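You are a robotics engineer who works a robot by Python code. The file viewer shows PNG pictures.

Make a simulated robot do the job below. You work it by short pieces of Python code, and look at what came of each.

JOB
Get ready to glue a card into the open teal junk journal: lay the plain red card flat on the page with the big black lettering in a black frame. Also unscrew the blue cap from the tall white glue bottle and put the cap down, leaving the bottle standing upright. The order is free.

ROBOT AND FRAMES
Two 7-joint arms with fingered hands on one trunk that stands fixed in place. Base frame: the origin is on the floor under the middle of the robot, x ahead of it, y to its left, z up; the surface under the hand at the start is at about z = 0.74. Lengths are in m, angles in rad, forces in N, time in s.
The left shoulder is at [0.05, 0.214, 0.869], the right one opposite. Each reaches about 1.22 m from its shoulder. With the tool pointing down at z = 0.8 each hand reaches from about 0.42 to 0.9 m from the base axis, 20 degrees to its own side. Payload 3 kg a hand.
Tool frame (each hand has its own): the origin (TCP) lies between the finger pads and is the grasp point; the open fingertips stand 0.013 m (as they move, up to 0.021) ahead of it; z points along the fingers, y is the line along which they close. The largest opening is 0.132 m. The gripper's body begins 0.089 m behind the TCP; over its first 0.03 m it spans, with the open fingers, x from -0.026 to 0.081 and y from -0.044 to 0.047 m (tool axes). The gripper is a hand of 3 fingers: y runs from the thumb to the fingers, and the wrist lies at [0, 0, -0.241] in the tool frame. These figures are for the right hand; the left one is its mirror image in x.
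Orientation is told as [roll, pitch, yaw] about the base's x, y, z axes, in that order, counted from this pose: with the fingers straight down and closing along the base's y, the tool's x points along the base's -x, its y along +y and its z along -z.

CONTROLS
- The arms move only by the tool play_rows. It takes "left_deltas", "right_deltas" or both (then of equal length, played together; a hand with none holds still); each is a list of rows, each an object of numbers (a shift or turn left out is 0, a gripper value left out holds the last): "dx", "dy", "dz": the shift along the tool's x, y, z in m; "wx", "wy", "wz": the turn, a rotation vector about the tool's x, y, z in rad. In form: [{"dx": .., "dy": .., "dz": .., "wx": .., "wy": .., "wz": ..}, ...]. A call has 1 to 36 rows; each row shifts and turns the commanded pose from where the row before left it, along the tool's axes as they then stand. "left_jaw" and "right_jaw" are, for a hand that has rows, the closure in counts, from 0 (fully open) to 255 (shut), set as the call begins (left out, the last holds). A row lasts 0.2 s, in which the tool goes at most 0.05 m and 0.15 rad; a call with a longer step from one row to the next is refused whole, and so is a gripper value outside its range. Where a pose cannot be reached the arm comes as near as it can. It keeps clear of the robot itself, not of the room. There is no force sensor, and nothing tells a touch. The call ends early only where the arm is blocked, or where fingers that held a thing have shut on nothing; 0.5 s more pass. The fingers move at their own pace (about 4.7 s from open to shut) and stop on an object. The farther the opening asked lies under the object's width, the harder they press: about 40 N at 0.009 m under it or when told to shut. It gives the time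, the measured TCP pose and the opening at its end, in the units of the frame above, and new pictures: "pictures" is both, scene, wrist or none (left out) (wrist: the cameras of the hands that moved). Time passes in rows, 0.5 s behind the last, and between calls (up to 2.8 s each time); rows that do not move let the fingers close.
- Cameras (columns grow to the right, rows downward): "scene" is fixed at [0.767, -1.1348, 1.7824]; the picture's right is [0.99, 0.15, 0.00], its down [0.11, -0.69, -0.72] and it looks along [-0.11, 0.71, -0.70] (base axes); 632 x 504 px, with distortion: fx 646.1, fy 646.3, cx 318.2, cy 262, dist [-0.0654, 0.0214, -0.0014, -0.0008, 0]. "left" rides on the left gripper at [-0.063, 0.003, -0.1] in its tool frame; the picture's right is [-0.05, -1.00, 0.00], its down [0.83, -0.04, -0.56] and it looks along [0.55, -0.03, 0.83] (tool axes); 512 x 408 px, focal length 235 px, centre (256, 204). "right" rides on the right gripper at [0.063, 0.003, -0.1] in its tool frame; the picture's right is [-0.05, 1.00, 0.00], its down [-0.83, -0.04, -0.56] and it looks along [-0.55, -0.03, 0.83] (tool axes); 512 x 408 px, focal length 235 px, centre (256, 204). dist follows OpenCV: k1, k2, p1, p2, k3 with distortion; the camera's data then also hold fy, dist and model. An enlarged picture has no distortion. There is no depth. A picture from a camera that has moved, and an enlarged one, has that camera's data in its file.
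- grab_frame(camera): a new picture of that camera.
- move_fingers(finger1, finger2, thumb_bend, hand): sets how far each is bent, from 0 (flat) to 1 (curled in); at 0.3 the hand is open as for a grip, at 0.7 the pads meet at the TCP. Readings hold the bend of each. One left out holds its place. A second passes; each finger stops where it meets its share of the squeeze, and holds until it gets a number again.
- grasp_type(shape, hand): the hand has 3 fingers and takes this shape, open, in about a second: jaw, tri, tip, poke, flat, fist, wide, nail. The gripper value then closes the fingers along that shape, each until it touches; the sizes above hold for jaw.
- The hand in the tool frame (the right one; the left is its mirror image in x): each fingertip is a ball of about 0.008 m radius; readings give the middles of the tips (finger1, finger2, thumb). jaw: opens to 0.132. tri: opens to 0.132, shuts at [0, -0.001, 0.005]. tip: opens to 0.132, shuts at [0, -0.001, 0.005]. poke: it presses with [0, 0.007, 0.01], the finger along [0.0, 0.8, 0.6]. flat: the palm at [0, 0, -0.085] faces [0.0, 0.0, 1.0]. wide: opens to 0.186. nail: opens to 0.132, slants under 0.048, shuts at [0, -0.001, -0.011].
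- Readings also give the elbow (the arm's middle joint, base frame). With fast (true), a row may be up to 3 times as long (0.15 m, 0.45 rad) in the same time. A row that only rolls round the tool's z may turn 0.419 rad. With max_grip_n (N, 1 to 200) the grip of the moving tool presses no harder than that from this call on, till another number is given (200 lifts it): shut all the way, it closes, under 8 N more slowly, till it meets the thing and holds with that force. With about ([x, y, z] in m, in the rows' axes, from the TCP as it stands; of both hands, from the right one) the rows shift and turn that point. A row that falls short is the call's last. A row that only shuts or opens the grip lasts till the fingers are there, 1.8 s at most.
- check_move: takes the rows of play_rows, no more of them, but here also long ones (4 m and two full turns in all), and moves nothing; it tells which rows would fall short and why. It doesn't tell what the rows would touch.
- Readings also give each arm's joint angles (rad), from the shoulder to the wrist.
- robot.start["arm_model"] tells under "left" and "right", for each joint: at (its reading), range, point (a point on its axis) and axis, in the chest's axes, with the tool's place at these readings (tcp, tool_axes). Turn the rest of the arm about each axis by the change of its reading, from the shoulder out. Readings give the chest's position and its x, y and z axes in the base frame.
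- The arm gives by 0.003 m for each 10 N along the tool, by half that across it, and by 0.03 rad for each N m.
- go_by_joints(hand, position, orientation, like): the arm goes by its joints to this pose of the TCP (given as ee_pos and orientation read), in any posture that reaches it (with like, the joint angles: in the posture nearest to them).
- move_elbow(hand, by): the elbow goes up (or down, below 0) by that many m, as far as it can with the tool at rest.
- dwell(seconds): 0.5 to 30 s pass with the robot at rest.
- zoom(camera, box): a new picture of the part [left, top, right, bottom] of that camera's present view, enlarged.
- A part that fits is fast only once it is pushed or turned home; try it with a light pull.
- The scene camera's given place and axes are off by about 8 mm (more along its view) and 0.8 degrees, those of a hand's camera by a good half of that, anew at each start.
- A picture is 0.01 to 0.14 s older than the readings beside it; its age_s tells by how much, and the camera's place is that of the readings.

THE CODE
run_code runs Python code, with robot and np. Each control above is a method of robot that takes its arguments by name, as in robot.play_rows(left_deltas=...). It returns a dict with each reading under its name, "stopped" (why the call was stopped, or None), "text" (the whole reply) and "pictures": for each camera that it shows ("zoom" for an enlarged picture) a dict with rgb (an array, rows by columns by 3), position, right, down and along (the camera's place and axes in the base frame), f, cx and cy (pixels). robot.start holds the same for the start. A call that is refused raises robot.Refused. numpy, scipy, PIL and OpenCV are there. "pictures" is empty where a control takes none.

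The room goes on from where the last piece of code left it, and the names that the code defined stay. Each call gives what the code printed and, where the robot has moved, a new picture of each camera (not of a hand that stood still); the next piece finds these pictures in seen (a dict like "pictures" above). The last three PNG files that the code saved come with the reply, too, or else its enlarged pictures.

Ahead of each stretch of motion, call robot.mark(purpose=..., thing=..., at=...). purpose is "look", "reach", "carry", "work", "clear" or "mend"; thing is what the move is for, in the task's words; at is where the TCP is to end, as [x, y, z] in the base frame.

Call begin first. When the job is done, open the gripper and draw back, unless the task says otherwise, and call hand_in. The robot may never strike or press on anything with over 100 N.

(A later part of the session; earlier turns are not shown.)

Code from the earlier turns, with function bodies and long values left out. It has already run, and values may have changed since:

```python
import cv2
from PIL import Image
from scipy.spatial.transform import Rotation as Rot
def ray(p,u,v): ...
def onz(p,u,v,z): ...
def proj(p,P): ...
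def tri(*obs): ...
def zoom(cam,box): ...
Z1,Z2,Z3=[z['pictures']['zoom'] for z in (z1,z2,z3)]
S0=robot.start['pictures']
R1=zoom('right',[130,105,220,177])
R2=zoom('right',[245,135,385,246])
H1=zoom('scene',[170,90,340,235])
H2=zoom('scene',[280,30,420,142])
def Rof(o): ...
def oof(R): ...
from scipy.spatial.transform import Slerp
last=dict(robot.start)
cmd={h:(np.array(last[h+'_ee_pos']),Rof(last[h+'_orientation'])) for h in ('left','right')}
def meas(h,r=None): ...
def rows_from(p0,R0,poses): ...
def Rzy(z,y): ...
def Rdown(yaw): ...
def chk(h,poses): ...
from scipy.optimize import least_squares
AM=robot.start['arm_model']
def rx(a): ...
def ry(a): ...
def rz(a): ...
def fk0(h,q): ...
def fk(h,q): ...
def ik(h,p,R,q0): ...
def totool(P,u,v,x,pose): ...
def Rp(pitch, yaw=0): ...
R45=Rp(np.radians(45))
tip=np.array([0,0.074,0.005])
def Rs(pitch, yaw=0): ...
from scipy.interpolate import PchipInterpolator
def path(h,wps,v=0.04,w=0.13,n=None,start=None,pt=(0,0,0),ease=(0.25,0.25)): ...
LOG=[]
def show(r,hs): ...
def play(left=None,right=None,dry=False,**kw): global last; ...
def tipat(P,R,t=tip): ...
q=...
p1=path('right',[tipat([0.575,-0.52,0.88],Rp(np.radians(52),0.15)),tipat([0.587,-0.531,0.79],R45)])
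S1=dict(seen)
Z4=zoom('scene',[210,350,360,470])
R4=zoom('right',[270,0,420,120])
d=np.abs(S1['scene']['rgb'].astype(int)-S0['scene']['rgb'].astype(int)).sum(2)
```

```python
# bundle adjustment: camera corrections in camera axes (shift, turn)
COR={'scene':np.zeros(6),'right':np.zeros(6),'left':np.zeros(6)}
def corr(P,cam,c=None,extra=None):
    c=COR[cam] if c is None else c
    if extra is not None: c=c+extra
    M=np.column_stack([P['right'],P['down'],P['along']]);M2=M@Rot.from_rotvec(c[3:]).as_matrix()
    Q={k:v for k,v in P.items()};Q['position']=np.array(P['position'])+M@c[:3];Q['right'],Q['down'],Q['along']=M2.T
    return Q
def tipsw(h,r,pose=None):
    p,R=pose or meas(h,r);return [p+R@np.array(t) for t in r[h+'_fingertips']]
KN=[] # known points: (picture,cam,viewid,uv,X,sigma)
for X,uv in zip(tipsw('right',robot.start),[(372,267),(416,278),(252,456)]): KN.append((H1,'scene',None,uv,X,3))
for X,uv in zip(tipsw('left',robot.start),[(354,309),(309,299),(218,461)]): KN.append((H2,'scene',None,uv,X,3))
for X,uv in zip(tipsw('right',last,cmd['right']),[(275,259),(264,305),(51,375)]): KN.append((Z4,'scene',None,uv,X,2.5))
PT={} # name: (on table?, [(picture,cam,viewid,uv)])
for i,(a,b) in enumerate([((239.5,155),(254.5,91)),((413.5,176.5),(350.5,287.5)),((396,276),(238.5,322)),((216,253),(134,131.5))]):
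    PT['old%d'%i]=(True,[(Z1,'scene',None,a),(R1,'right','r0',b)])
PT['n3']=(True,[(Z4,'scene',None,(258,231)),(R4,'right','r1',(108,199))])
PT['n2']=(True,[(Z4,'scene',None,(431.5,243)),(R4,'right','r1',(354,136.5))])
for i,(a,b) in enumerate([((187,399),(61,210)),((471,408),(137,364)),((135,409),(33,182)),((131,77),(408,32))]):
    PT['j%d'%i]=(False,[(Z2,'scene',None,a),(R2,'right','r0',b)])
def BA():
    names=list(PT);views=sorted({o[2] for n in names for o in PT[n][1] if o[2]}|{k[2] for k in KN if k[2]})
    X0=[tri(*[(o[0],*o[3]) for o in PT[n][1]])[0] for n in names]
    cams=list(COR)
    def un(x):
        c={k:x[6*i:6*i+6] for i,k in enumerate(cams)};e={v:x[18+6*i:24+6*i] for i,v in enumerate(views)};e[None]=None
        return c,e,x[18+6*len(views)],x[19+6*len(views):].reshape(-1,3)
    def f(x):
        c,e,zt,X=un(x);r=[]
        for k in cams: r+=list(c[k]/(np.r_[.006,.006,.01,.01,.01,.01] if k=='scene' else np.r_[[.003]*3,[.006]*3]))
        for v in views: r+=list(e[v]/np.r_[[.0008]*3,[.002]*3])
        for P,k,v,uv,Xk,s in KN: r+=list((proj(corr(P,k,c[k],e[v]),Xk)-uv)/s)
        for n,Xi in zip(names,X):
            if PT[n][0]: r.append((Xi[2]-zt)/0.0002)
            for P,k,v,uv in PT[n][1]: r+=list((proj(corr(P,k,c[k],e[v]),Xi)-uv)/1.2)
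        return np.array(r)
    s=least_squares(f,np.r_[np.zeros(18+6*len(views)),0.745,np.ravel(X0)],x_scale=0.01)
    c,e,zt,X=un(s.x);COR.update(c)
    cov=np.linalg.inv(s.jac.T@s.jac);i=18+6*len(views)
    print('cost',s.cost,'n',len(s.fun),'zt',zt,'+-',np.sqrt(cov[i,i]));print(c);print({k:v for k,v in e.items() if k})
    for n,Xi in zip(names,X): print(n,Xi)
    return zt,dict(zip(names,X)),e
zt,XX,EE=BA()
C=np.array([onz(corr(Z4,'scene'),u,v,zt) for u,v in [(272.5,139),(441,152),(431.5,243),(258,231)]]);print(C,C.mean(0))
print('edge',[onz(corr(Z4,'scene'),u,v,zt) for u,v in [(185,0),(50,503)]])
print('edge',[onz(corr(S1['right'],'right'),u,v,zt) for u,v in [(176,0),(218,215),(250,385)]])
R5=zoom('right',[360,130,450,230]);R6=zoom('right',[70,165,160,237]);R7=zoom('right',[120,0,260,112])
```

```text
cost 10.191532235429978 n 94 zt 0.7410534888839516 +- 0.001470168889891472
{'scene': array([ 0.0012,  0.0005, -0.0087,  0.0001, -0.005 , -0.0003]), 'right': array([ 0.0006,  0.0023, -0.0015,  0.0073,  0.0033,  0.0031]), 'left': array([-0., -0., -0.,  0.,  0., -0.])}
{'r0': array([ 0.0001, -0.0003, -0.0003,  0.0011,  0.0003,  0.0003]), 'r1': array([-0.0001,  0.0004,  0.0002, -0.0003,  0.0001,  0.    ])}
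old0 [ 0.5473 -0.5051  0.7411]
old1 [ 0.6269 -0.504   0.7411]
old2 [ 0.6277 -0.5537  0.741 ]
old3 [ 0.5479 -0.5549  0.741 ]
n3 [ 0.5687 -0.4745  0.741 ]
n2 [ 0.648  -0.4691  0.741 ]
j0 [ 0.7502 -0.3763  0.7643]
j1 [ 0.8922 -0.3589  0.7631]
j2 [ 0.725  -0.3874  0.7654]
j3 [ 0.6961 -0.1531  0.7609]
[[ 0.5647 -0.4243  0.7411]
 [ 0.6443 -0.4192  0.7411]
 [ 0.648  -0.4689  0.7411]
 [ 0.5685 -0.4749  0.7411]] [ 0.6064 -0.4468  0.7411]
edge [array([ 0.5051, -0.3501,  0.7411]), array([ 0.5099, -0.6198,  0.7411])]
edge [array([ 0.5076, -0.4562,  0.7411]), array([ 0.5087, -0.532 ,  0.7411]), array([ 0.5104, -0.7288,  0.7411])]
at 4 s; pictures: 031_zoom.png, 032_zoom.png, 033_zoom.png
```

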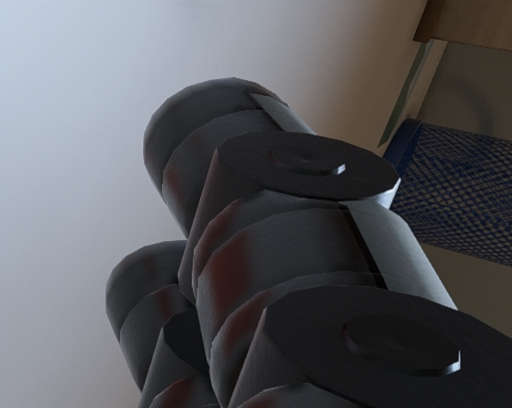

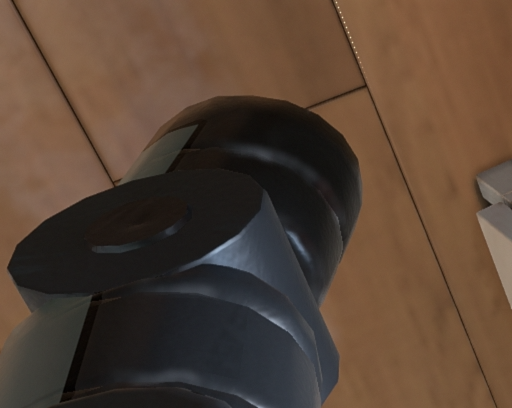

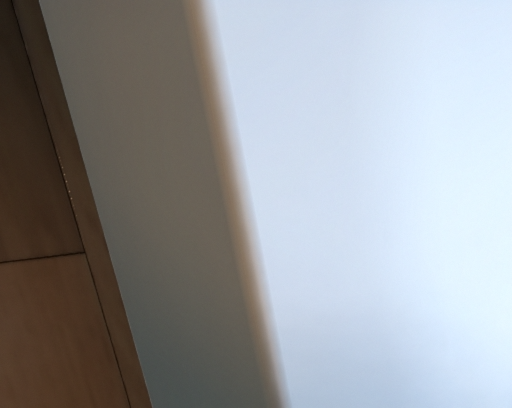

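```python
d2r=np.radians
yaw=d2r(4)
Rd=Rp(d2r(45),yaw)
for yend,pit in ((-0.453,0),(-0.453,10),(-0.49,0),(-0.49,8)):
    poses=[tipat([0.604,-0.447,0.76],Rd),tipat([0.604,-0.447,0.747],Rd),tipat([0.516,yend,0.747],Rd),tipat([0.51,yend,0.76],Rp(d2r(35),yaw)),(np.array([0.48,yend,0.725]),Rp(d2r(18),yaw)),(np.array([0.485,yend,0.741]),Rp(d2r(pit),yaw)),(np.array([0.487,yend,0.77]),Rp(d2r(pit+8),yaw)),(np.array([0.55,yend+0.03,0.85]),Rp(d2r(35),yaw)),(np.array([0.80,-0.32,0.83]),Rp(0.785,0.12))]
    q=np.array(last['right_joint angles'])
    for p,R in poses:
        q,e=ik('right',p,R,q);print(p,q,round(e,4))
    print(chk('right',poses)['text'])
```

```text
[ 0.5483 -0.4509  0.7112] [ 0.7078  0.2788  0.585   0.6182 -0.2685 -0.1311 -1.5258] 0.0
[ 0.5483 -0.4509  0.6982] [ 0.6957  0.2904  0.6016  0.6139 -0.3036 -0.1321 -1.5289] 0.0
[ 0.4603 -0.4569  0.6982] [ 0.9841  0.2815  0.132   0.6458 -0.907  -0.2541 -0.4708] 0.0139
[ 0.4636 -0.4562  0.7023] [ 1.0955  0.3265  0.175   0.6458 -1.0907 -0.3008 -0.5798] 0.0152
[ 0.48  -0.453  0.725] [ 1.1874  0.3917  0.2226  0.6458 -1.3452 -0.3771 -0.7098] 0.0006
[ 0.485 -0.453  0.741] [ 1.1936  0.4689  0.2221  0.5957 -1.6319 -0.4783 -0.6546] 0.0
[ 0.487 -0.453  0.77 ] [ 1.2192  0.3989  0.2092  0.6426 -1.4806 -0.425  -0.668 ] 0.0
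[ 0.55  -0.423  0.85 ] [ 0.792   0.1628  0.1191  0.6458 -0.9633 -0.2443 -0.065 ] 0.0173
[ 0.8  -0.32  0.83] [ 0.1461  0.254   0.1393  0.4473 -0.9293 -0.0703  0.4458] 0.0
right hand would fall short: row 3, 4, 5, 6, 7, 8, 9 (row 3: joint 4 at its end (1 is at the shoulder); short by 0.051 m and 0.0 rad; another posture of the arm reaches the last pose)
right fingertips at the last pose, as now bent (base frame): [[0.854, -0.301, 0.879], [0.857, -0.325, 0.879], [0.75, -0.326, 0.774]]
[ 0.5483 -0.4509  0.7112] [ 0.7078  0.2788  0.585   0.6182 -0.2685 -0.1311 -1.5258] 0.0
[ 0.5483 -0.4509  0.6982] [ 0.6957  0.2904  0.6016  0.6139 -0.3036 -0.1321 -1.5289] 0.0
[ 0.4603 -0.4569  0.6982] [ 0.9841  0.2815  0.132   0.6458 -0.907  -0.2541 -0.4708] 0.0139
[ 0.4636 -0.4562  0.7023] [ 1.0955  0.3265  0.175   0.6458 -1.0907 -0.3008 -0.5798] 0.0152
[ 0.48  -0.453  0.725] [ 1.1874  0.3917  0.2226  0.6458 -1.3452 -0.3771 -0.7098] 0.0006
[ 0.485 -0.453  0.741] [ 1.2024  0.4181  0.2273  0.6317 -1.4811 -0.4142 -0.6876] 0.0
[ 0.487 -0.453  0.77 ] [ 1.1755  0.3476  0.2038  0.6458 -1.3664 -0.3687 -0.5616] 0.0162
[ 0.55  -0.423  0.85 ] [ 0.792   0.1628  0.1191  0.6458 -0.9633 -0.2443 -0.065 ] 0.0173
[ 0.8  -0.32  0.83] [ 0.1461  0.254   0.1393  0.4473 -0.9293 -0.0703  0.4458] 0.0
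right hand would fall short: row 3, 4, 5, 6, 7, 8, 9 (row 3: joint 4 at its end (1 is at the shoulder); short by 0.051 m and 0.0 rad; another posture of the arm reaches the last pose)
right fingertips at the last pose, as now bent (base frame): [[0.854, -0.301, 0.879], [0.857, -0.325, 0.879], [0.75, -0.326, 0.774]]
[ 0.5483 -0.4509  0.7112] [ 0.7078  0.2788  0.585   0.6182 -0.2685 -0.1311 -1.5258] 0.0
[ 0.5483 -0.4509  0.6982] [ 0.6957  0.2904  0.6016  0.6139 -0.3036 -0.1321 -1.5289] 0.0
[ 0.4603 -0.4939  0.6982] [ 1.0247  0.2977  0.5501  0.641  -0.3914 -0.1022 -1.6205] 0.0
[ 0.4636 -0.4932  0.7023] [ 1.1095  0.3427  0.6283  0.6436 -0.9163 -0.088  -1.3776] 0.0
[ 0.48  -0.49   0.725] [ 1.1429  0.3931  0.5056  0.6178 -1.7005 -0.2313 -0.6188] 0.0
[ 0.485 -0.49   0.741] [ 1.0743  0.4596  0.4841  0.5636 -1.9641 -0.3903 -0.4499] 0.0
[ 0.487 -0.49   0.77 ] [ 1.1715  0.3991  0.461   0.6143 -1.8103 -0.3014 -0.5252] 0.0
[ 0.55 -0.46  0.85] [ 0.8594  0.1769  0.2921  0.644  -0.9441 -0.1777 -0.3919] 0.0
[ 0.8  -0.32  0.83] [ 0.0394  0.249   0.2792  0.4386 -0.696  -0.0375  0.0204] 0.0
right hand would fall short: row 8, 9 (row 8: joint 4 at its end (1 is at the shoulder); short by 0.081 m and 0.367 rad; another posture of the arm reaches the last pose)
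right fingertips at the last pose, as now bent (base frame): [[0.854, -0.302, 0.879], [0.857, -0.325, 0.879], [0.75, -0.326, 0.774]]
[ 0.5483 -0.4509  0.7112] [ 0.7078  0.2788  0.585   0.6182 -0.2685 -0.1311 -1.5258] 0.0
[ 0.5483 -0.4509  0.6982] [ 0.6957  0.2904  0.6016  0.6139 -0.3036 -0.1321 -1.5289] 0.0
[ 0.4603 -0.4939  0.6982] [ 1.0247  0.2977  0.5501  0.641  -0.3914 -0.1022 -1.6205] 0.0
[ 0.4636 -0.4932  0.7023] [ 1.1095  0.3427  0.6283  0.6436 -0.9163 -0.088  -1.3776] 0.0
[ 0.48  -0.49   0.725] [ 1.1429  0.3931  0.5056  0.6178 -1.7005 -0.2313 -0.6188] 0.0
[ 0.485 -0.49   0.741] [ 1.1251  0.4241  0.4945  0.5949 -1.8775 -0.3089 -0.5043] 0.0
[ 0.487 -0.49   0.77 ] [ 1.1803  0.3614  0.4742  0.6367 -1.6494 -0.2344 -0.6062] 0.0
[ 0.55 -0.46  0.85] [ 0.8606  0.1787  0.3294  0.6446 -0.9133 -0.1624 -0.477 ] 0.0
[ 0.8  -0.32  0.83] [ 0.025   0.248   0.2973  0.437  -0.6266 -0.0335 -0.0737] 0.0
right hand would fall short: row 8, 9 (row 8: joint 4 at its end (1 is at the shoulder); short by 0.1 m and 0.314 rad; another posture of the arm reaches the last pose)
right fingertips at the last pose, as now bent (base frame): [[0.854, -0.302, 0.879], [0.857, -0.325, 0.879], [0.75, -0.326, 0.774]]
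at 4 s; pictures: scene
```

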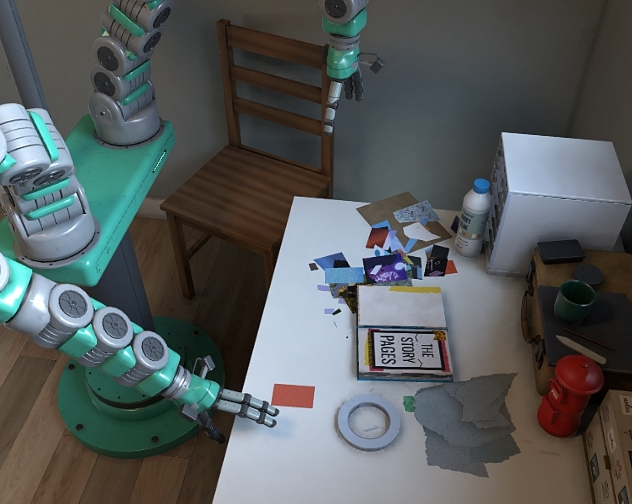

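```python
for yend,pit in ((-0.52,0),(-0.52,8)):
    poses=[tipat([0.604,-0.447,0.76],Rd),tipat([0.604,-0.447,0.747],Rd),tipat([0.56,(yend-0.447)/2,0.747],Rd),tipat([0.516,yend,0.747],Rd),tipat([0.51,yend,0.76],Rp(d2r(35),yaw)),(np.array([0.48,yend,0.725]),Rp(d2r(18),yaw)),(np.array([0.485,yend,0.741]),Rp(d2r(pit),yaw)),(np.array([0.487,yend,0.77]),Rp(d2r(pit+5),yaw)),(np.array([0.55,yend+0.005,0.83]),Rp(d2r(20),yaw)),(np.array([0.70,-0.41,0.86]),Rp(d2r(35),0.12)),(np.array([0.80,-0.32,0.83]),Rp(0.785,0.12))]
    q=np.array(last['right_joint angles'])
    for p,R in poses:
        q,e=ik('right',p,R,q);print(p,q,round(e,4))
    print(chk('right',poses)['text'])
```

```text
[ 0.5483 -0.4509  0.7112] [ 0.7078  0.2788  0.585   0.6182 -0.2685 -0.1311 -1.5258] 0.0
[ 0.5483 -0.4509  0.6982] [ 0.6957  0.2904  0.6016  0.6139 -0.3036 -0.1321 -1.5289] 0.0
[ 0.5043 -0.4874  0.6982] [ 0.857   0.2919  0.5851  0.6171 -0.3529 -0.1016 -1.5726] 0.0
[ 0.4603 -0.5239  0.6982] [ 0.9915  0.2908  0.5809  0.6096 -0.4017 -0.0608 -1.6092] 0.0
[ 0.4636 -0.5232  0.7023] [ 1.0628  0.3283  0.6283  0.6095 -1.3336 -0.0702 -0.8846] 0.0001
[ 0.48  -0.52   0.725] [ 1.1062  0.3822  0.526   0.5894 -1.8256 -0.2293 -0.4283] 0.0
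[ 0.485 -0.52   0.741] [ 1.0353  0.4497  0.5139  0.5377 -2.0132 -0.3945 -0.3221] 0.0
[ 0.487 -0.52   0.77 ] [ 1.121   0.4028  0.4983  0.5774 -1.9492 -0.3235 -0.3513] 0.0
[ 0.55  -0.515  0.83 ] [ 0.9786  0.2727  0.4669  0.6111 -1.4692 -0.204  -0.3848] 0.0
[ 0.7  -0.41  0.86] [ 0.4071  0.2038  0.3263  0.5422 -0.8317 -0.134  -0.2171] 0.0
[ 0.8  -0.32  0.83] [ 0.0341  0.2486  0.2859  0.438  -0.6727 -0.036  -0.012 ] 0.0
every row is in reach
right fingertips at the last pose, as now bent (base frame): [[0.854, -0.301, 0.879], [0.857, -0.325, 0.879], [0.75, -0.326, 0.774]]
[ 0.5483 -0.4509  0.7112] [ 0.7078  0.2788  0.585   0.6182 -0.2685 -0.1311 -1.5258] 0.0
[ 0.5483 -0.4509  0.6982] [ 0.6957  0.2904  0.6016  0.6139 -0.3036 -0.1321 -1.5289] 0.0
[ 0.5043 -0.4874  0.6982] [ 0.857   0.2919  0.5851  0.6171 -0.3529 -0.1016 -1.5726] 0.0
[ 0.4603 -0.5239  0.6982] [ 0.9915  0.2908  0.5809  0.6096 -0.4017 -0.0608 -1.6092] 0.0
[ 0.4636 -0.5232  0.7023] [ 1.0628  0.3283  0.6283  0.6095 -1.3336 -0.0702 -0.8846] 0.0001
[ 0.48  -0.52   0.725] [ 1.1062  0.3822  0.526   0.5894 -1.8256 -0.2293 -0.4283] 0.0
[ 0.485 -0.52   0.741] [ 1.0871  0.4133  0.5207  0.5678 -1.9565 -0.3108 -0.3536] 0.0
[ 0.487 -0.52   0.77 ] [ 1.1427  0.366   0.5099  0.601  -1.8533 -0.2477 -0.39  ] 0.0
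[ 0.55  -0.515  0.83 ] [ 0.9706  0.2735  0.5108  0.6107 -1.5065 -0.1831 -0.4021] 0.0
[ 0.7  -0.41  0.86] [ 0.3997  0.2033  0.3443  0.5414 -0.819  -0.1283 -0.2558] 0.0
[ 0.8  -0.32  0.83] [ 0.0282  0.2482  0.2933  0.4373 -0.6438 -0.0344 -0.0511] 0.0
every row is in reach
right fingertips at the last pose, as now bent (base frame): [[0.854, -0.301, 0.879], [0.857, -0.325, 0.879], [0.75, -0.326, 0.774]]
at 4 s; pictures: scene
```

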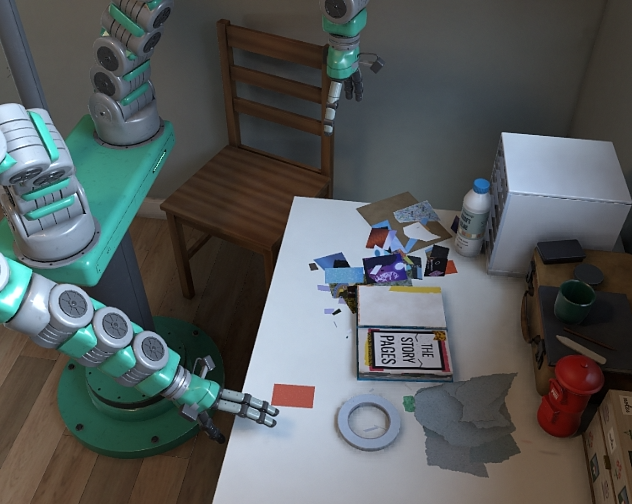

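```python
p2=path('right',[tipat([0.601,-0.455,0.775],Rd),tipat([0.604,-0.447,0.754],Rd)],v=0.025,pt=tip)
robot.mark(purpose='reach',thing='plain red card',at=p2[-1][0].tolist())
r=play(right=p2)
Z5=zoom('scene',[230,350,340,438]);R8=zoom('right',[310,70,470,270])
```

```text
t 5.5 stopped None
right pos [ 0.5493 -0.4509  0.7032] err [ 0.001 -0.    -0.002] fkerr [ 0.0004 -0.0014 -0.0002] roterr [-0.0007 -0.0047 -0.006 ] w 0.1319 bend [0.3, 0.3, 0.3]
  q [0.71, 0.284, 0.527, 0.616, -0.428, -0.143, -1.286] tips [[0.0119, 0.0742, 0.0049], [-0.0121, 0.0739, 0.0047], [0.0002, -0.0747, 0.0044]]
  tips world [[0.6041, -0.4354, 0.7524], [0.6053, -0.4594, 0.7524], [0.4999, -0.4539, 0.647]]
at 6 s; pictures: scene, right, 043_zoom.png, 044_zoom.png
```

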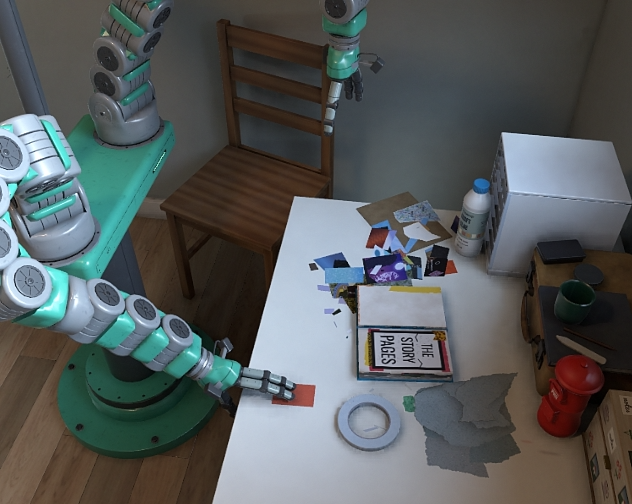

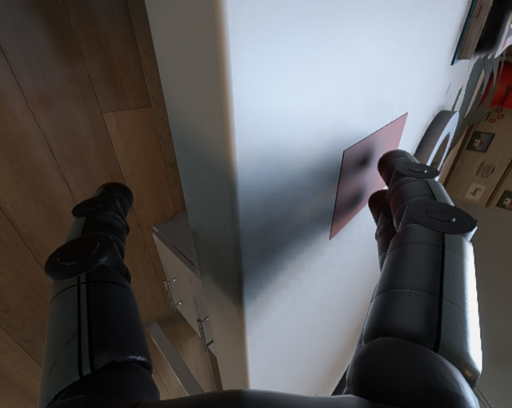

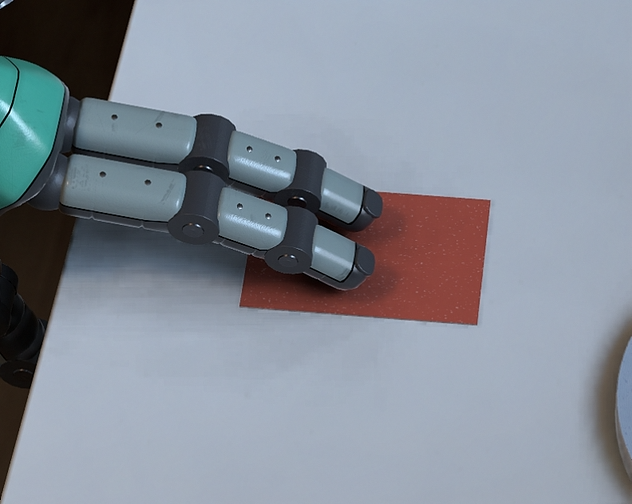

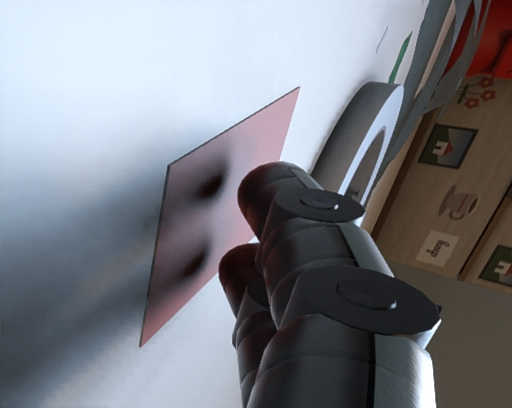

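```python
S2=dict(seen)
def repose(P,h,r,pose):
    """camera data of a hand picture, moved from the noisy reading to a better pose"""
    p0,R0=meas(h,r);p,R=pose;T=R@R0.T
    Q=dict(P);Q['position']=p+T@(np.array(P['position'])-p0)
    for k in ('right','down','along'): Q[k]=T@np.array(P[k])
    return Q
def fused(h,r,c):
    p,R=meas(h,r);pf,Rf,_=fk(h,r[h+'_joint angles'])
    return (p+pf+2*c[0])/4,Rot.from_matrix([R,R,c[1],c[1],Rf]).mean().as_matrix()
F2=fused('right',last,cmd['right']);R8f=repose(R8,'right',last,F2)
F1=fused('right',LOG[0],p1[-1]);R4f=repose(R4,'right',LOG[0],F1)
PT['n3']=(True,[(Z4,'scene',None,(258,231)),(R4f,'right','r1',(108,199)),(R8f,'right','r2',(141,347)),(Z5,'scene',None,(239,306))])
PT['n2']=(True,[(Z4,'scene',None,(431.5,243)),(R4f,'right','r1',(354,136.5)),(Z5,'scene',None,(477,324))])
PT['n0']=(True,[(Z4,'scene',None,(272.5,139)),(R8f,'right','r2',(170,165))])
PT['n1']=(True,[(Z4,'scene',None,(441,152)),(R8f,'right','r2',(300,87)),(Z5,'scene',None,(490.5,199.5))])
zt,XX,EE=BA()
print(tipsw('right',last,F2))
def drawball(img,P,X,rad,col=(0,255,0)):
    o=np.array(P['position']);d=X-o;D=np.linalg.norm(d);d/=D;a=np.cross(d,[0.3,0.2,1]);a/=np.linalg.norm(a);b=np.cross(d,a);rr=rad*D/np.sqrt(D*D-rad*rad)
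    pts=np.array([proj(P,X+rr*(np.cos(t)*a+np.sin(t)*b)) for t in np.linspace(0,6.283,60)])
    cv2.polylines(img,[(pts*8).astype(np.int32)],True,col,1,cv2.LINE_AA,3)
ims=[]
for P in (R5,R6):
    im=P['rgb'].copy();Q=corr(P,'right')
    for X in tipsw('right',LOG[0]): drawball(im,Q,X,0.008)
    ims.append(im)
Image.fromarray(np.hstack(ims)).save('a.png')
```

```text
cost 44.77885257301469 n 118 zt 0.7409539788226762 +- 0.0013681099124063813
{'scene': array([ 0.001 ,  0.0002, -0.0093, -0.0002, -0.0049, -0.0002]), 'right': array([-0.0001,  0.0021, -0.0029,  0.0081,  0.0057,  0.0013]), 'left': array([ 0.,  0.,  0.,  0.,  0., -0.])}
{'r0': array([ 0.0001, -0.0001, -0.0001,  0.0006,  0.0001,  0.0004]), 'r1': array([-0.0004, -0.    ,  0.    ,  0.    , -0.0002, -0.0001]), 'r2': array([ 0.0003,  0.0003, -0.0001,  0.0002,  0.0007, -0.0001])}
old0 [ 0.5471 -0.5053  0.741 ]
old1 [ 0.6268 -0.5041  0.741 ]
old2 [ 0.6277 -0.5538  0.7409]
old3 [ 0.5478 -0.5551  0.7409]
n3 [ 0.5686 -0.4727  0.741 ]
n2 [ 0.6484 -0.4669  0.7409]
j0 [ 0.7503 -0.3759  0.7636]
j1 [ 0.8926 -0.3582  0.7622]
j2 [ 0.725  -0.3871  0.7647]
j3 [ 0.6961 -0.1517  0.7593]
n0 [ 0.5649 -0.4234  0.7409]
n1 [ 0.6448 -0.4173  0.741 ]
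[array([ 0.6035, -0.4356,  0.7538]), array([ 0.6048, -0.4596,  0.7537]), array([ 0.4991, -0.4544,  0.6486])]
at 6 s; pictures: a.png
```

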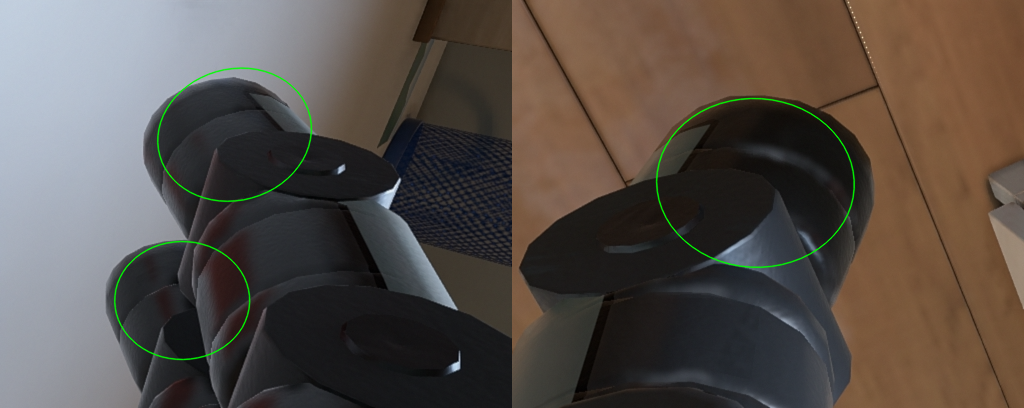

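```python
p3=[tipat([0.604,-0.446,z],Rd) for z in (0.750,0.748,0.747)]
robot.mark(purpose='reach',thing='plain red card',at=p3[-1][0].tolist())
r=play(right=p3)
Z6=zoom('scene',[230,350,340,438]);R9=zoom('right',[310,70,470,270])
```

```text
t 6.3 stopped None
right pos [ 0.548  -0.4505  0.6987] err [-0.0003 -0.0006  0.0005] fkerr [-0.0002 -0.001   0.0005] roterr [-0.0027 -0.0048 -0.006 ] w 0.132 bend [0.3, 0.3, 0.3]
  q [0.707, 0.29, 0.532, 0.616, -0.44, -0.147, -1.29] tips [[0.0119, 0.0742, 0.0049], [-0.0121, 0.0739, 0.0047], [0.0002, -0.0747, 0.0044]]
  tips world [[0.6028, -0.4349, 0.7479], [0.604, -0.4589, 0.7479], [0.4986, -0.4536, 0.6425]]
at 6 s; pictures: scene, right, 047_zoom.png, 048_zoom.png
```

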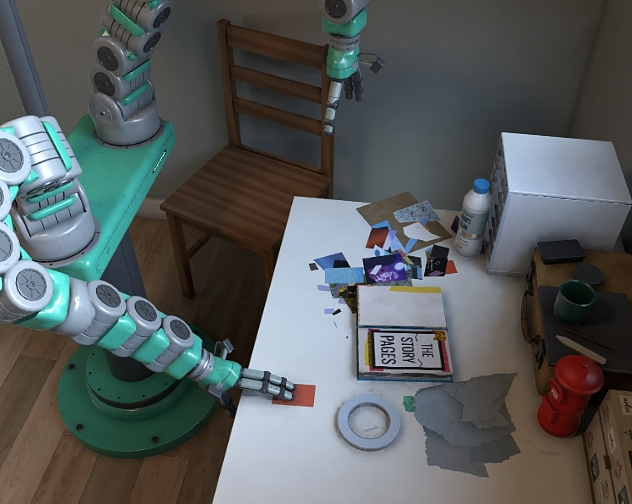

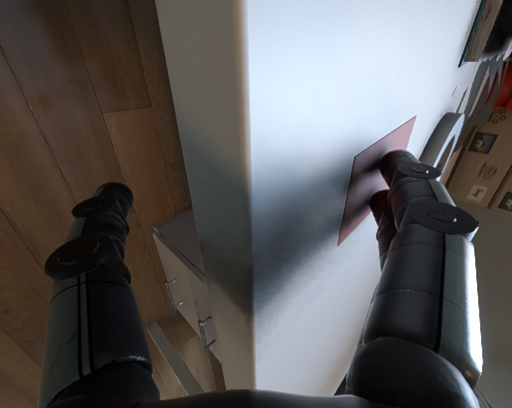

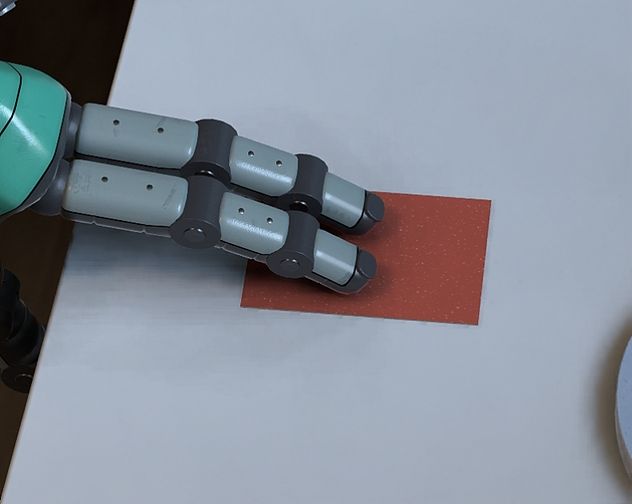

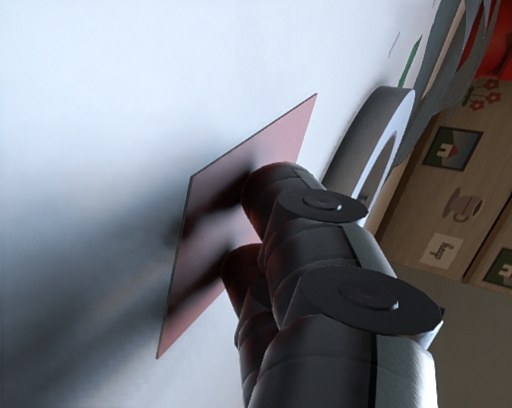

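```python
A=np.array([0.604,-0.446,0.7463]);Bp=np.array([0.516,-0.52,0.7463])
p4=path('right',[tipat(A+(Bp-A)*0.3,Rd)],v=0.010,pt=tip,start=tipat(A,Rd))
robot.mark(purpose='work',thing='plain red card',at=tipat(Bp,Rd)[0].tolist())
r=play(right=p4)
Z7=zoom('scene',[210,360,320,448]);R10=zoom('right',[310,70,470,270])
```

```text
t 7.6 stopped None
right pos [ 0.5221 -0.4732  0.6975] err [ 0.0002 -0.0011 -0.    ] fkerr [ 0.0007 -0.0026  0.002 ] roterr [-0.0008 -0.0027 -0.003 ] w 0.132 bend [0.3, 0.3, 0.3]
  q [0.805, 0.291, 0.531, 0.618, -0.492, -0.129, -1.312] tips [[0.0119, 0.0742, 0.0049], [-0.0121, 0.0739, 0.0047], [0.0002, -0.0747, 0.0044]]
  tips world [[0.577, -0.4576, 0.7466], [0.5782, -0.4815, 0.7466], [0.4726, -0.4764, 0.6414]]
at 8 s; pictures: scene, right, 051_zoom.png, 052_zoom.png
```

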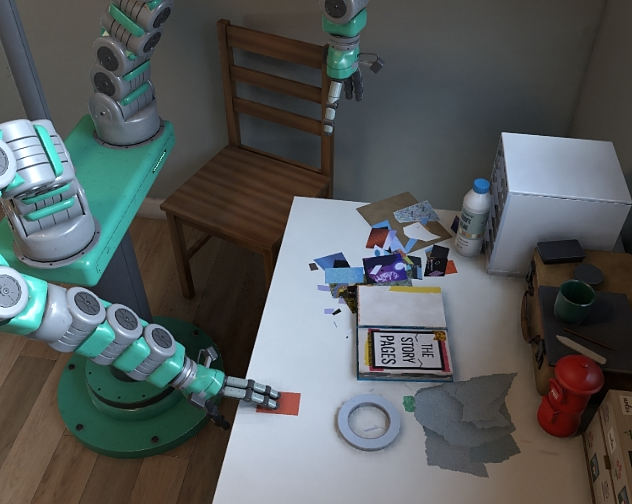

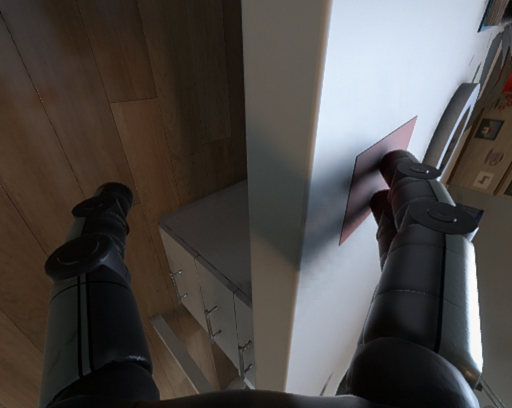

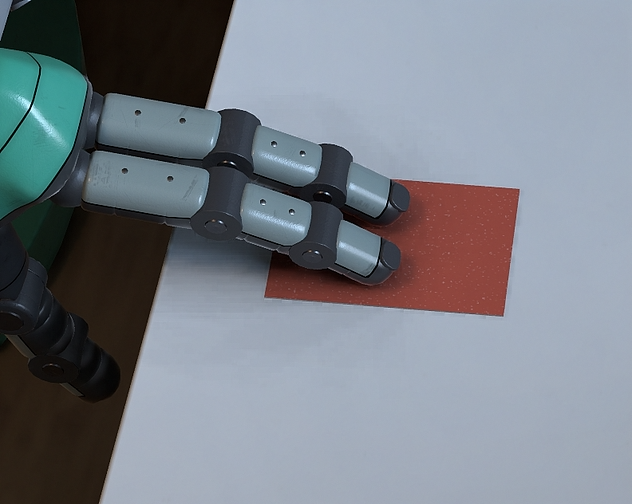

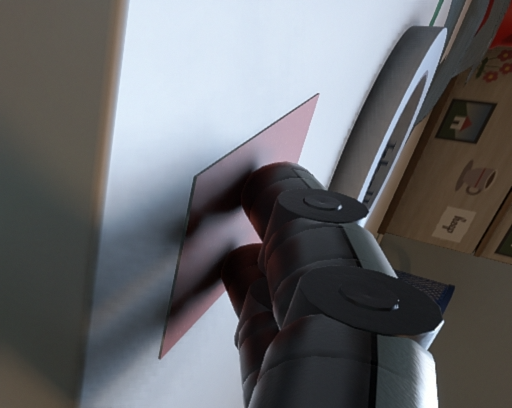

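```python
Bp=np.array([0.5165,-0.52,0.7465])
p5=path('right',[tipat(Bp,Rd)],v=0.014,pt=tip)
r=play(right=p5)
Z8=zoom('scene',[170,380,280,468]);R11=zoom('right',[310,70,470,270])
```

```text
t 9.7 stopped None
right pos [ 0.4602 -0.5262  0.6975] err [-0.0006 -0.0023 -0.0002] fkerr [ 0.0005 -0.0024  0.0018] roterr [-0.0027 -0.0048 -0.003 ] w 0.1319 bend [0.29, 0.29, 0.3]
  q [0.997, 0.291, 0.552, 0.609, -0.606, -0.068, -1.368] tips [[0.0124, 0.0749, 0.0051], [-0.012, 0.0744, 0.0047], [0.0002, -0.0747, 0.0044]]
  tips world [[0.5156, -0.5099, 0.7471], [0.5166, -0.5343, 0.7471], [0.4109, -0.5295, 0.6413]]
at 10 s; pictures: scene, right, 055_zoom.png, 056_zoom.png
```

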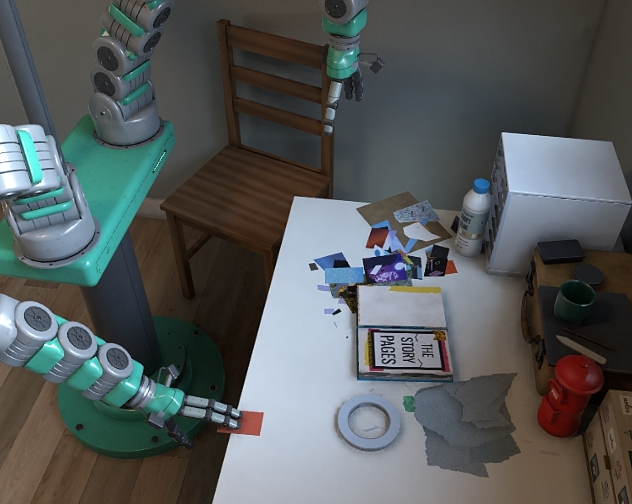

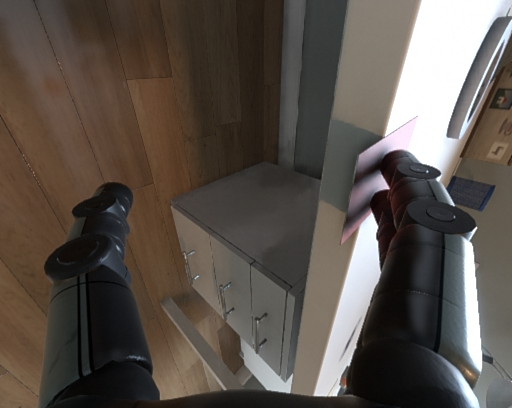

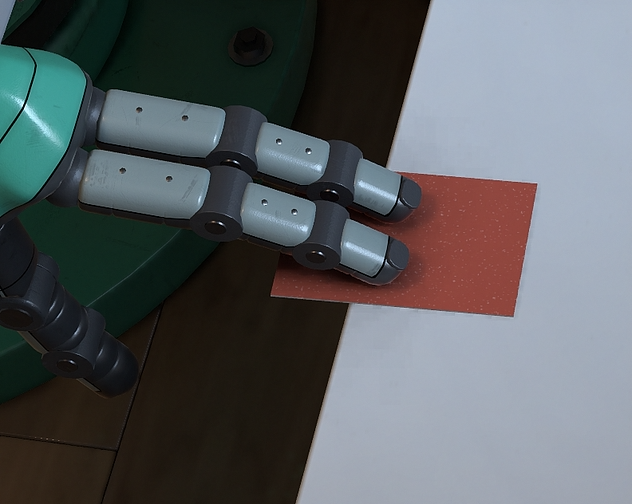

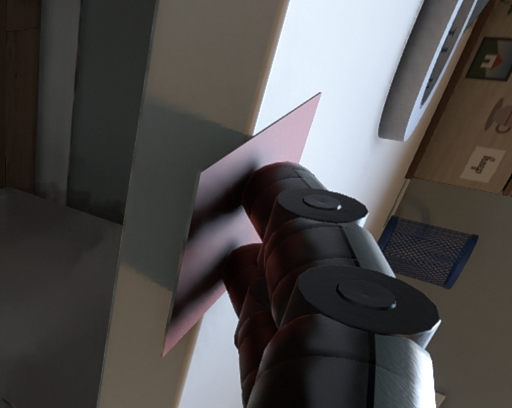

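```python
zt=0.7405
Q=corr(Z8,'scene')
print([onz(Q,u,v,zt) for u,v in [(537.5,183.5),(514,317),(271,296)]])
print('edge',[onz(Q,u,v,zt-0.001) for u,v in [(429,0),(347,303),(294,503)]])
Q=corr(repose(R11,'right',last,fused('right',last,cmd['right'])),'right')
print([onz(Q,u,v,zt) for u,v in [(200,171),(322,93),(164,356)]])
print('edge',[onz(Q,u,v,zt-0.001) for u,v in [(286,0),(250,135),(184,400)]])
o,d=ray(Q,157,0);print('under',o+d*(0.508-o[0])/d[0])
```

```text
[array([ 0.5586, -0.4921,  0.7405]), array([ 0.5619, -0.5424,  0.7405]), array([ 0.4819, -0.5471,  0.7405])]
edge [array([ 0.5048, -0.4246,  0.7395]), array([ 0.5068, -0.5452,  0.7395]), array([ 0.5083, -0.6162,  0.7395])]
[array([ 0.4752, -0.4969,  0.7405]), array([ 0.5536, -0.4927,  0.7405]), array([ 0.4793, -0.5451,  0.7405])]
edge [array([ 0.5021, -0.469 ,  0.7395]), array([ 0.5026, -0.4954,  0.7395]), array([ 0.5091, -0.5823,  0.7395])]
under [ 0.508  -0.4693  0.709 ]
at 10 s; pictures: none, as the robot has not moved
```

```python
yaw=d2r(3.5);R0=Rp(0,yaw)
pre=np.array([0.478,-0.5205,0.7405])
robot.mark(purpose='reach',thing='plain red card',at=pre.tolist())
pa=[tipat(Bp+[0,0,dz],Rd) for dz in (0.005,0.013)]
pb=path('right',[(np.array([0.466,-0.522,0.728]),Rp(d2r(25),yaw)),(pre,R0)],start=pa[-1],w=0.075,ease=(0.15,0.25))
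play(right=pa+pb,dry=True)
for i,(p,R) in enumerate(pb):
    y=max(0.017,0.074-0.0142*(0.2*(i+1)+0.3));z=np.sqrt(0.072**2-(y-0.041)**2)-0.059
    print(p+R@[0,y,z],p+R@[0,-y,z])
```

```text
15 rows: every row is in reach
right fingertips at the last pose, as now bent (base frame): [[0.482, -0.508, 0.816], [0.484, -0.532, 0.815], [0.482, -0.52, 0.666]]
[ 0.5128 -0.5201  0.7553] [ 0.4211 -0.5265  0.6581]
[ 0.5097 -0.5201  0.7593] [ 0.428  -0.5256  0.6608]
[ 0.5066 -0.52    0.7636] [ 0.4354 -0.5247  0.6641]
[ 0.5036 -0.52    0.7674] [ 0.4428 -0.5239  0.6678]
[ 0.5009 -0.52    0.7704] [ 0.4499 -0.5231  0.6718]
[ 0.4984 -0.5199  0.7728] [ 0.4569 -0.5225  0.6759]
[ 0.4962 -0.5199  0.7747] [ 0.4637 -0.5219  0.6805]
[ 0.4944 -0.5198  0.7761] [ 0.4702 -0.5213  0.6853]
[ 0.493  -0.5198  0.7771] [ 0.4764 -0.5208  0.6903]
[ 0.4919 -0.5197  0.7776] [ 0.4822 -0.5203  0.6955]
[ 0.4912 -0.5197  0.7772] [ 0.4869 -0.52    0.7003]
[ 0.4908 -0.5197  0.7756] [ 0.4896 -0.5198  0.7043]
[ 0.4905 -0.5197  0.7733] [ 0.4905 -0.5197  0.7077]
at 10 s; pictures: scene
```

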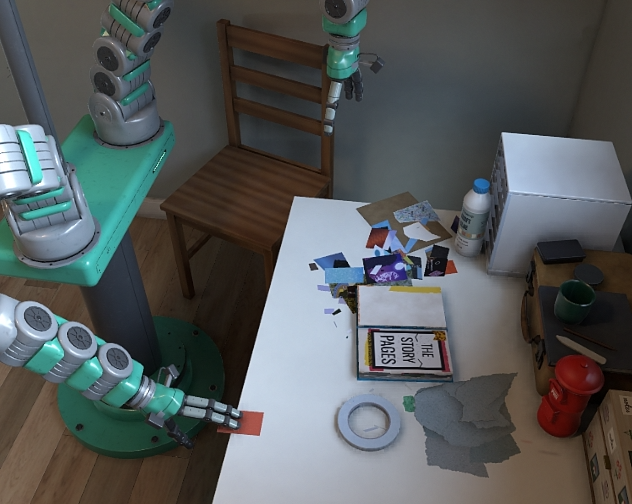

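```python
r=play(right=pa)
pb=path('right',[(np.array([0.466,-0.522,0.728]),Rp(d2r(25),yaw)),(pre,R0)],n=17,ease=(0.15,0.25))
r=play(right=pb,right_jaw=212)
Z9=zoom('scene',[170,380,280,468]);R12=zoom('right',[176,110,336,238])
```

```text
t 10.6 stopped None
right pos [ 0.4588 -0.5251  0.7116] err [-0.002  -0.0012  0.0009] fkerr [-0.0009 -0.0013  0.0004] roterr [-0.0011  0.0013 -0.005 ] w 0.1318 bend [0.31, 0.3, 0.3]
  q [1.009, 0.279, 0.529, 0.614, -0.578, -0.068, -1.347] tips [[0.0123, 0.0716, 0.0058], [-0.0111, 0.0721, 0.0056], [0.0002, -0.0747, 0.0044]]
  tips world [[0.5127, -0.5092, 0.758], [0.5144, -0.5326, 0.7586], [0.4091, -0.5282, 0.6557]]
t 14.4 stopped None
right pos [ 0.4786 -0.5209  0.7415] err [ 0.0006 -0.0004  0.001 ] fkerr [ 0.0001 -0.0024  0.0011] roterr [-0.002  -0.0003  0.0037] w 0.0224 bend [0.63, 0.63, 0.63]
  q [1.147, 0.452, 0.365, 0.548, -1.838, -0.431, -0.403] tips [[0.0121, 0.0185, 0.0049], [-0.0117, 0.0195, 0.005], [0.0002, -0.0193, 0.0046]]
  tips world [[0.4827, -0.5085, 0.76], [0.4843, -0.5322, 0.761], [0.4832, -0.5204, 0.7222]]
at 14 s; pictures: scene, right, 062_zoom.png, 063_zoom.png
```

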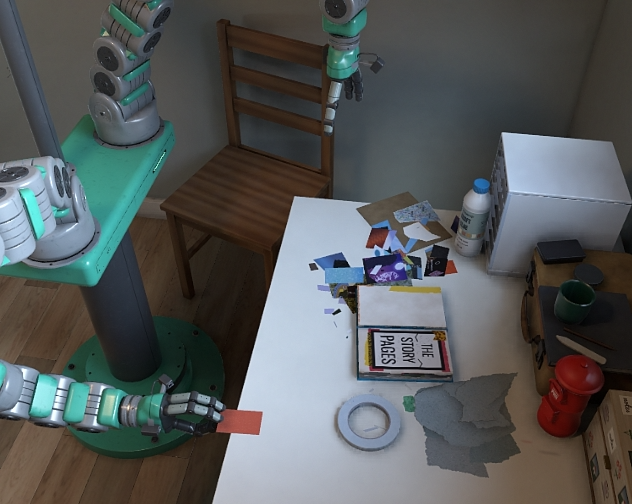

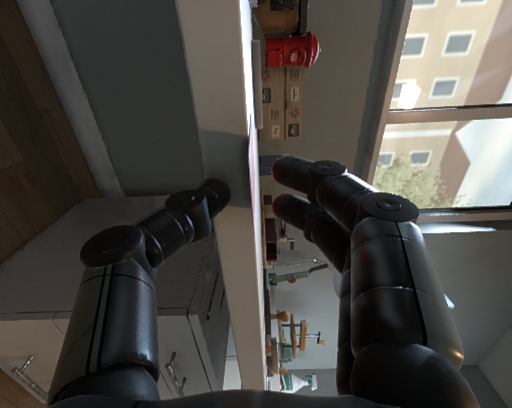

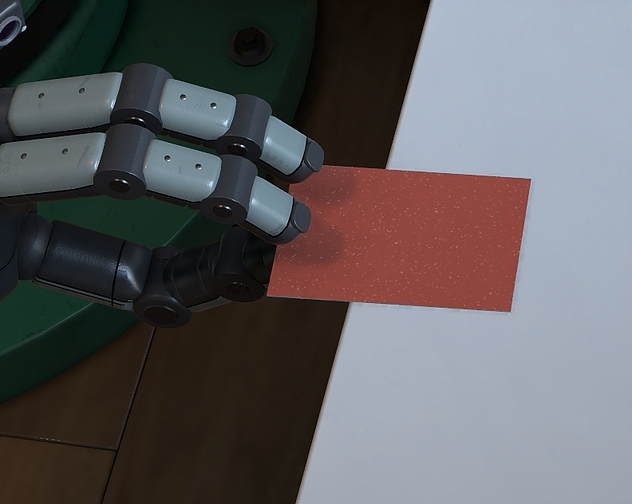

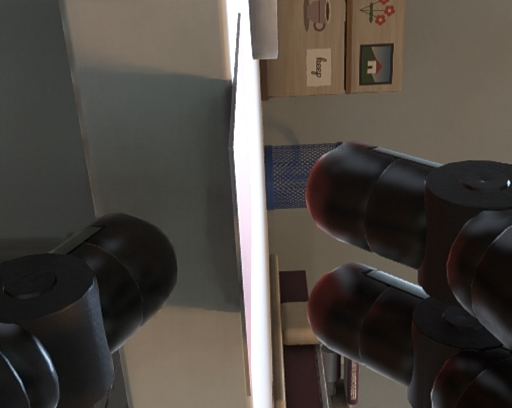

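```python
Q=corr(Z9,'scene');cc=np.array([onz(Q,u,v,zt) for u,v in [(531.5,179),(511,312),(267,296)]]);print(cc,'near mid',cc[2]+(cc[0]-cc[1])/2,np.degrees(np.arctan2(*(cc[1]-cc[2])[[1,0]])))
P=corr(seen['right'],'right')
for n,(u,v,x) in dict(th_d=(184,201,0.0095),th_m=(112,244,0.0105),f_d=(328,167,0.021),f_m=(387,206,0.022)).items(): print(n,totool(P,u,v,x,meas('right')))
yaw=d2r(4);R0=Rp(0,yaw)
g=np.array([0.4858,-0.5203,0.7405])
robot.mark(purpose='reach',thing='plain red card',at=g.tolist())
pc=[((pre+g)/2,R0),(g,R0)]+[(g,R0)]*5
r=play(right=pc,right_jaw=255,max_grip_n=10)
Z10=zoom('scene',[170,380,280,468]);R13=zoom('right',[176,110,336,238])
```

```text
[[ 0.5562 -0.4907  0.7405]
 [ 0.5606 -0.5407  0.7405]
 [ 0.4806 -0.5473  0.7405]] near mid [ 0.4784 -0.5223  0.7405] 4.73044685046094
th_d [ 0.0095 -0.03   -0.0173]
th_m [ 0.0105 -0.0475 -0.0446]
f_d [ 0.021   0.0321 -0.0142]
f_m [ 0.022   0.0414 -0.0456]
t 16.3 stopped None
right pos [ 0.4861 -0.5194  0.7402] err [ 0.0003  0.0009 -0.0003] fkerr [ 0.0002 -0.0008  0.0002] roterr [-0.0008 -0.0023  0.001 ] w 0.0 bend [0.71, 0.71, 0.7]
  q [1.122, 0.452, 0.363, 0.545, -1.822, -0.435, -0.393] tips [[0.0113, 0.0043, 0.0045], [-0.0119, 0.0049, 0.0057], [-0.0005, -0.0084, 0.0033]]
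  tips world [[0.4898, -0.5078, 0.7445], [0.4926, -0.5309, 0.7451], [0.4894, -0.5197, 0.7318]]
at 16 s; pictures: scene, right, 066_zoom.png, 067_zoom.png
```

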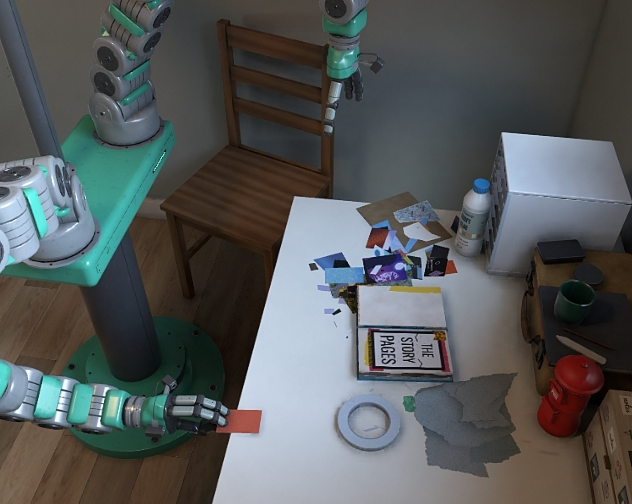

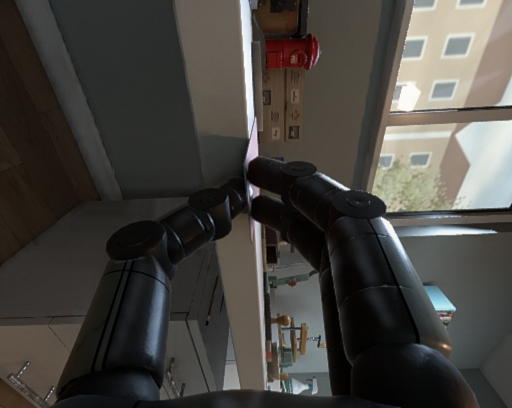

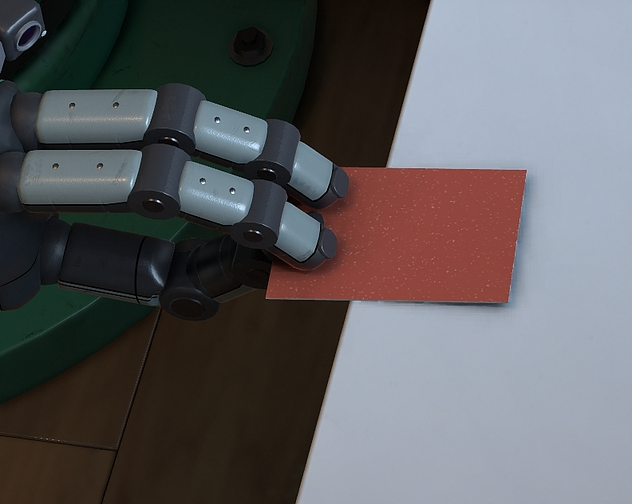

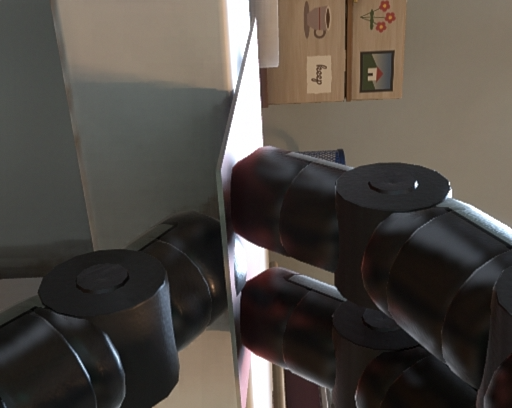

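```python
Q=corr(Z2,'scene')
PG=np.array([onz(Q,*a) for a in [(135,409,0.765),(500,420,0.765),(474,253,0.757),(135,244,0.757)]]);print(PG,PG.mean(0))
yj=d2r(7)
pc=path('right',[(g+[-0.001,0,0.02],R0),(np.array([0.55,-0.51,0.83]),Rp(d2r(17),yaw)),(np.array([0.69,-0.41,0.865]),Rp(d2r(35),yj)),(np.array([0.79,-0.32,0.85]),Rp(d2r(45),yj))],v=0.033)
play(right=pc,dry=True)
robot.mark(purpose='carry',thing='plain red card',at=pc[-1][0].tolist())
r=play(right=pc)
Z11=zoom('scene',[330,265,480,395]);R14=zoom('right',[106,0,406,240])
```

```text
[[ 0.7249 -0.3872  0.765 ]
 [ 0.9066 -0.3656  0.765 ]
 [ 0.8929 -0.2512  0.757 ]
 [ 0.7123 -0.273   0.757 ]] [ 0.8092 -0.3193  0.761 ]
17 rows: every row is in reach
right fingertips at the last pose, as now bent (base frame): [[0.795, -0.308, 0.85], [0.798, -0.332, 0.85], [0.786, -0.321, 0.842]]
t 20.2 stopped None
right pos [ 0.7903 -0.3208  0.8492] err [ 0.0003 -0.0008 -0.0008] fkerr [ 0.0012 -0.0014  0.0002] roterr [0.0008 0.0015 0.0016] w 0.0 bend [0.71, 0.71, 0.7]
  q [0.03, 0.23, 0.311, 0.443, -0.522, -0.021, -0.204] tips [[0.0113, 0.0043, 0.0045], [-0.0119, 0.0049, 0.0057], [-0.0005, -0.0084, 0.0033]]
  tips world [[0.7951, -0.3088, 0.8491], [0.7992, -0.3317, 0.8486], [0.7868, -0.3217, 0.8409]]
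at 20 s; pictures: scene, right, 071_zoom.png, 072_zoom.png
```

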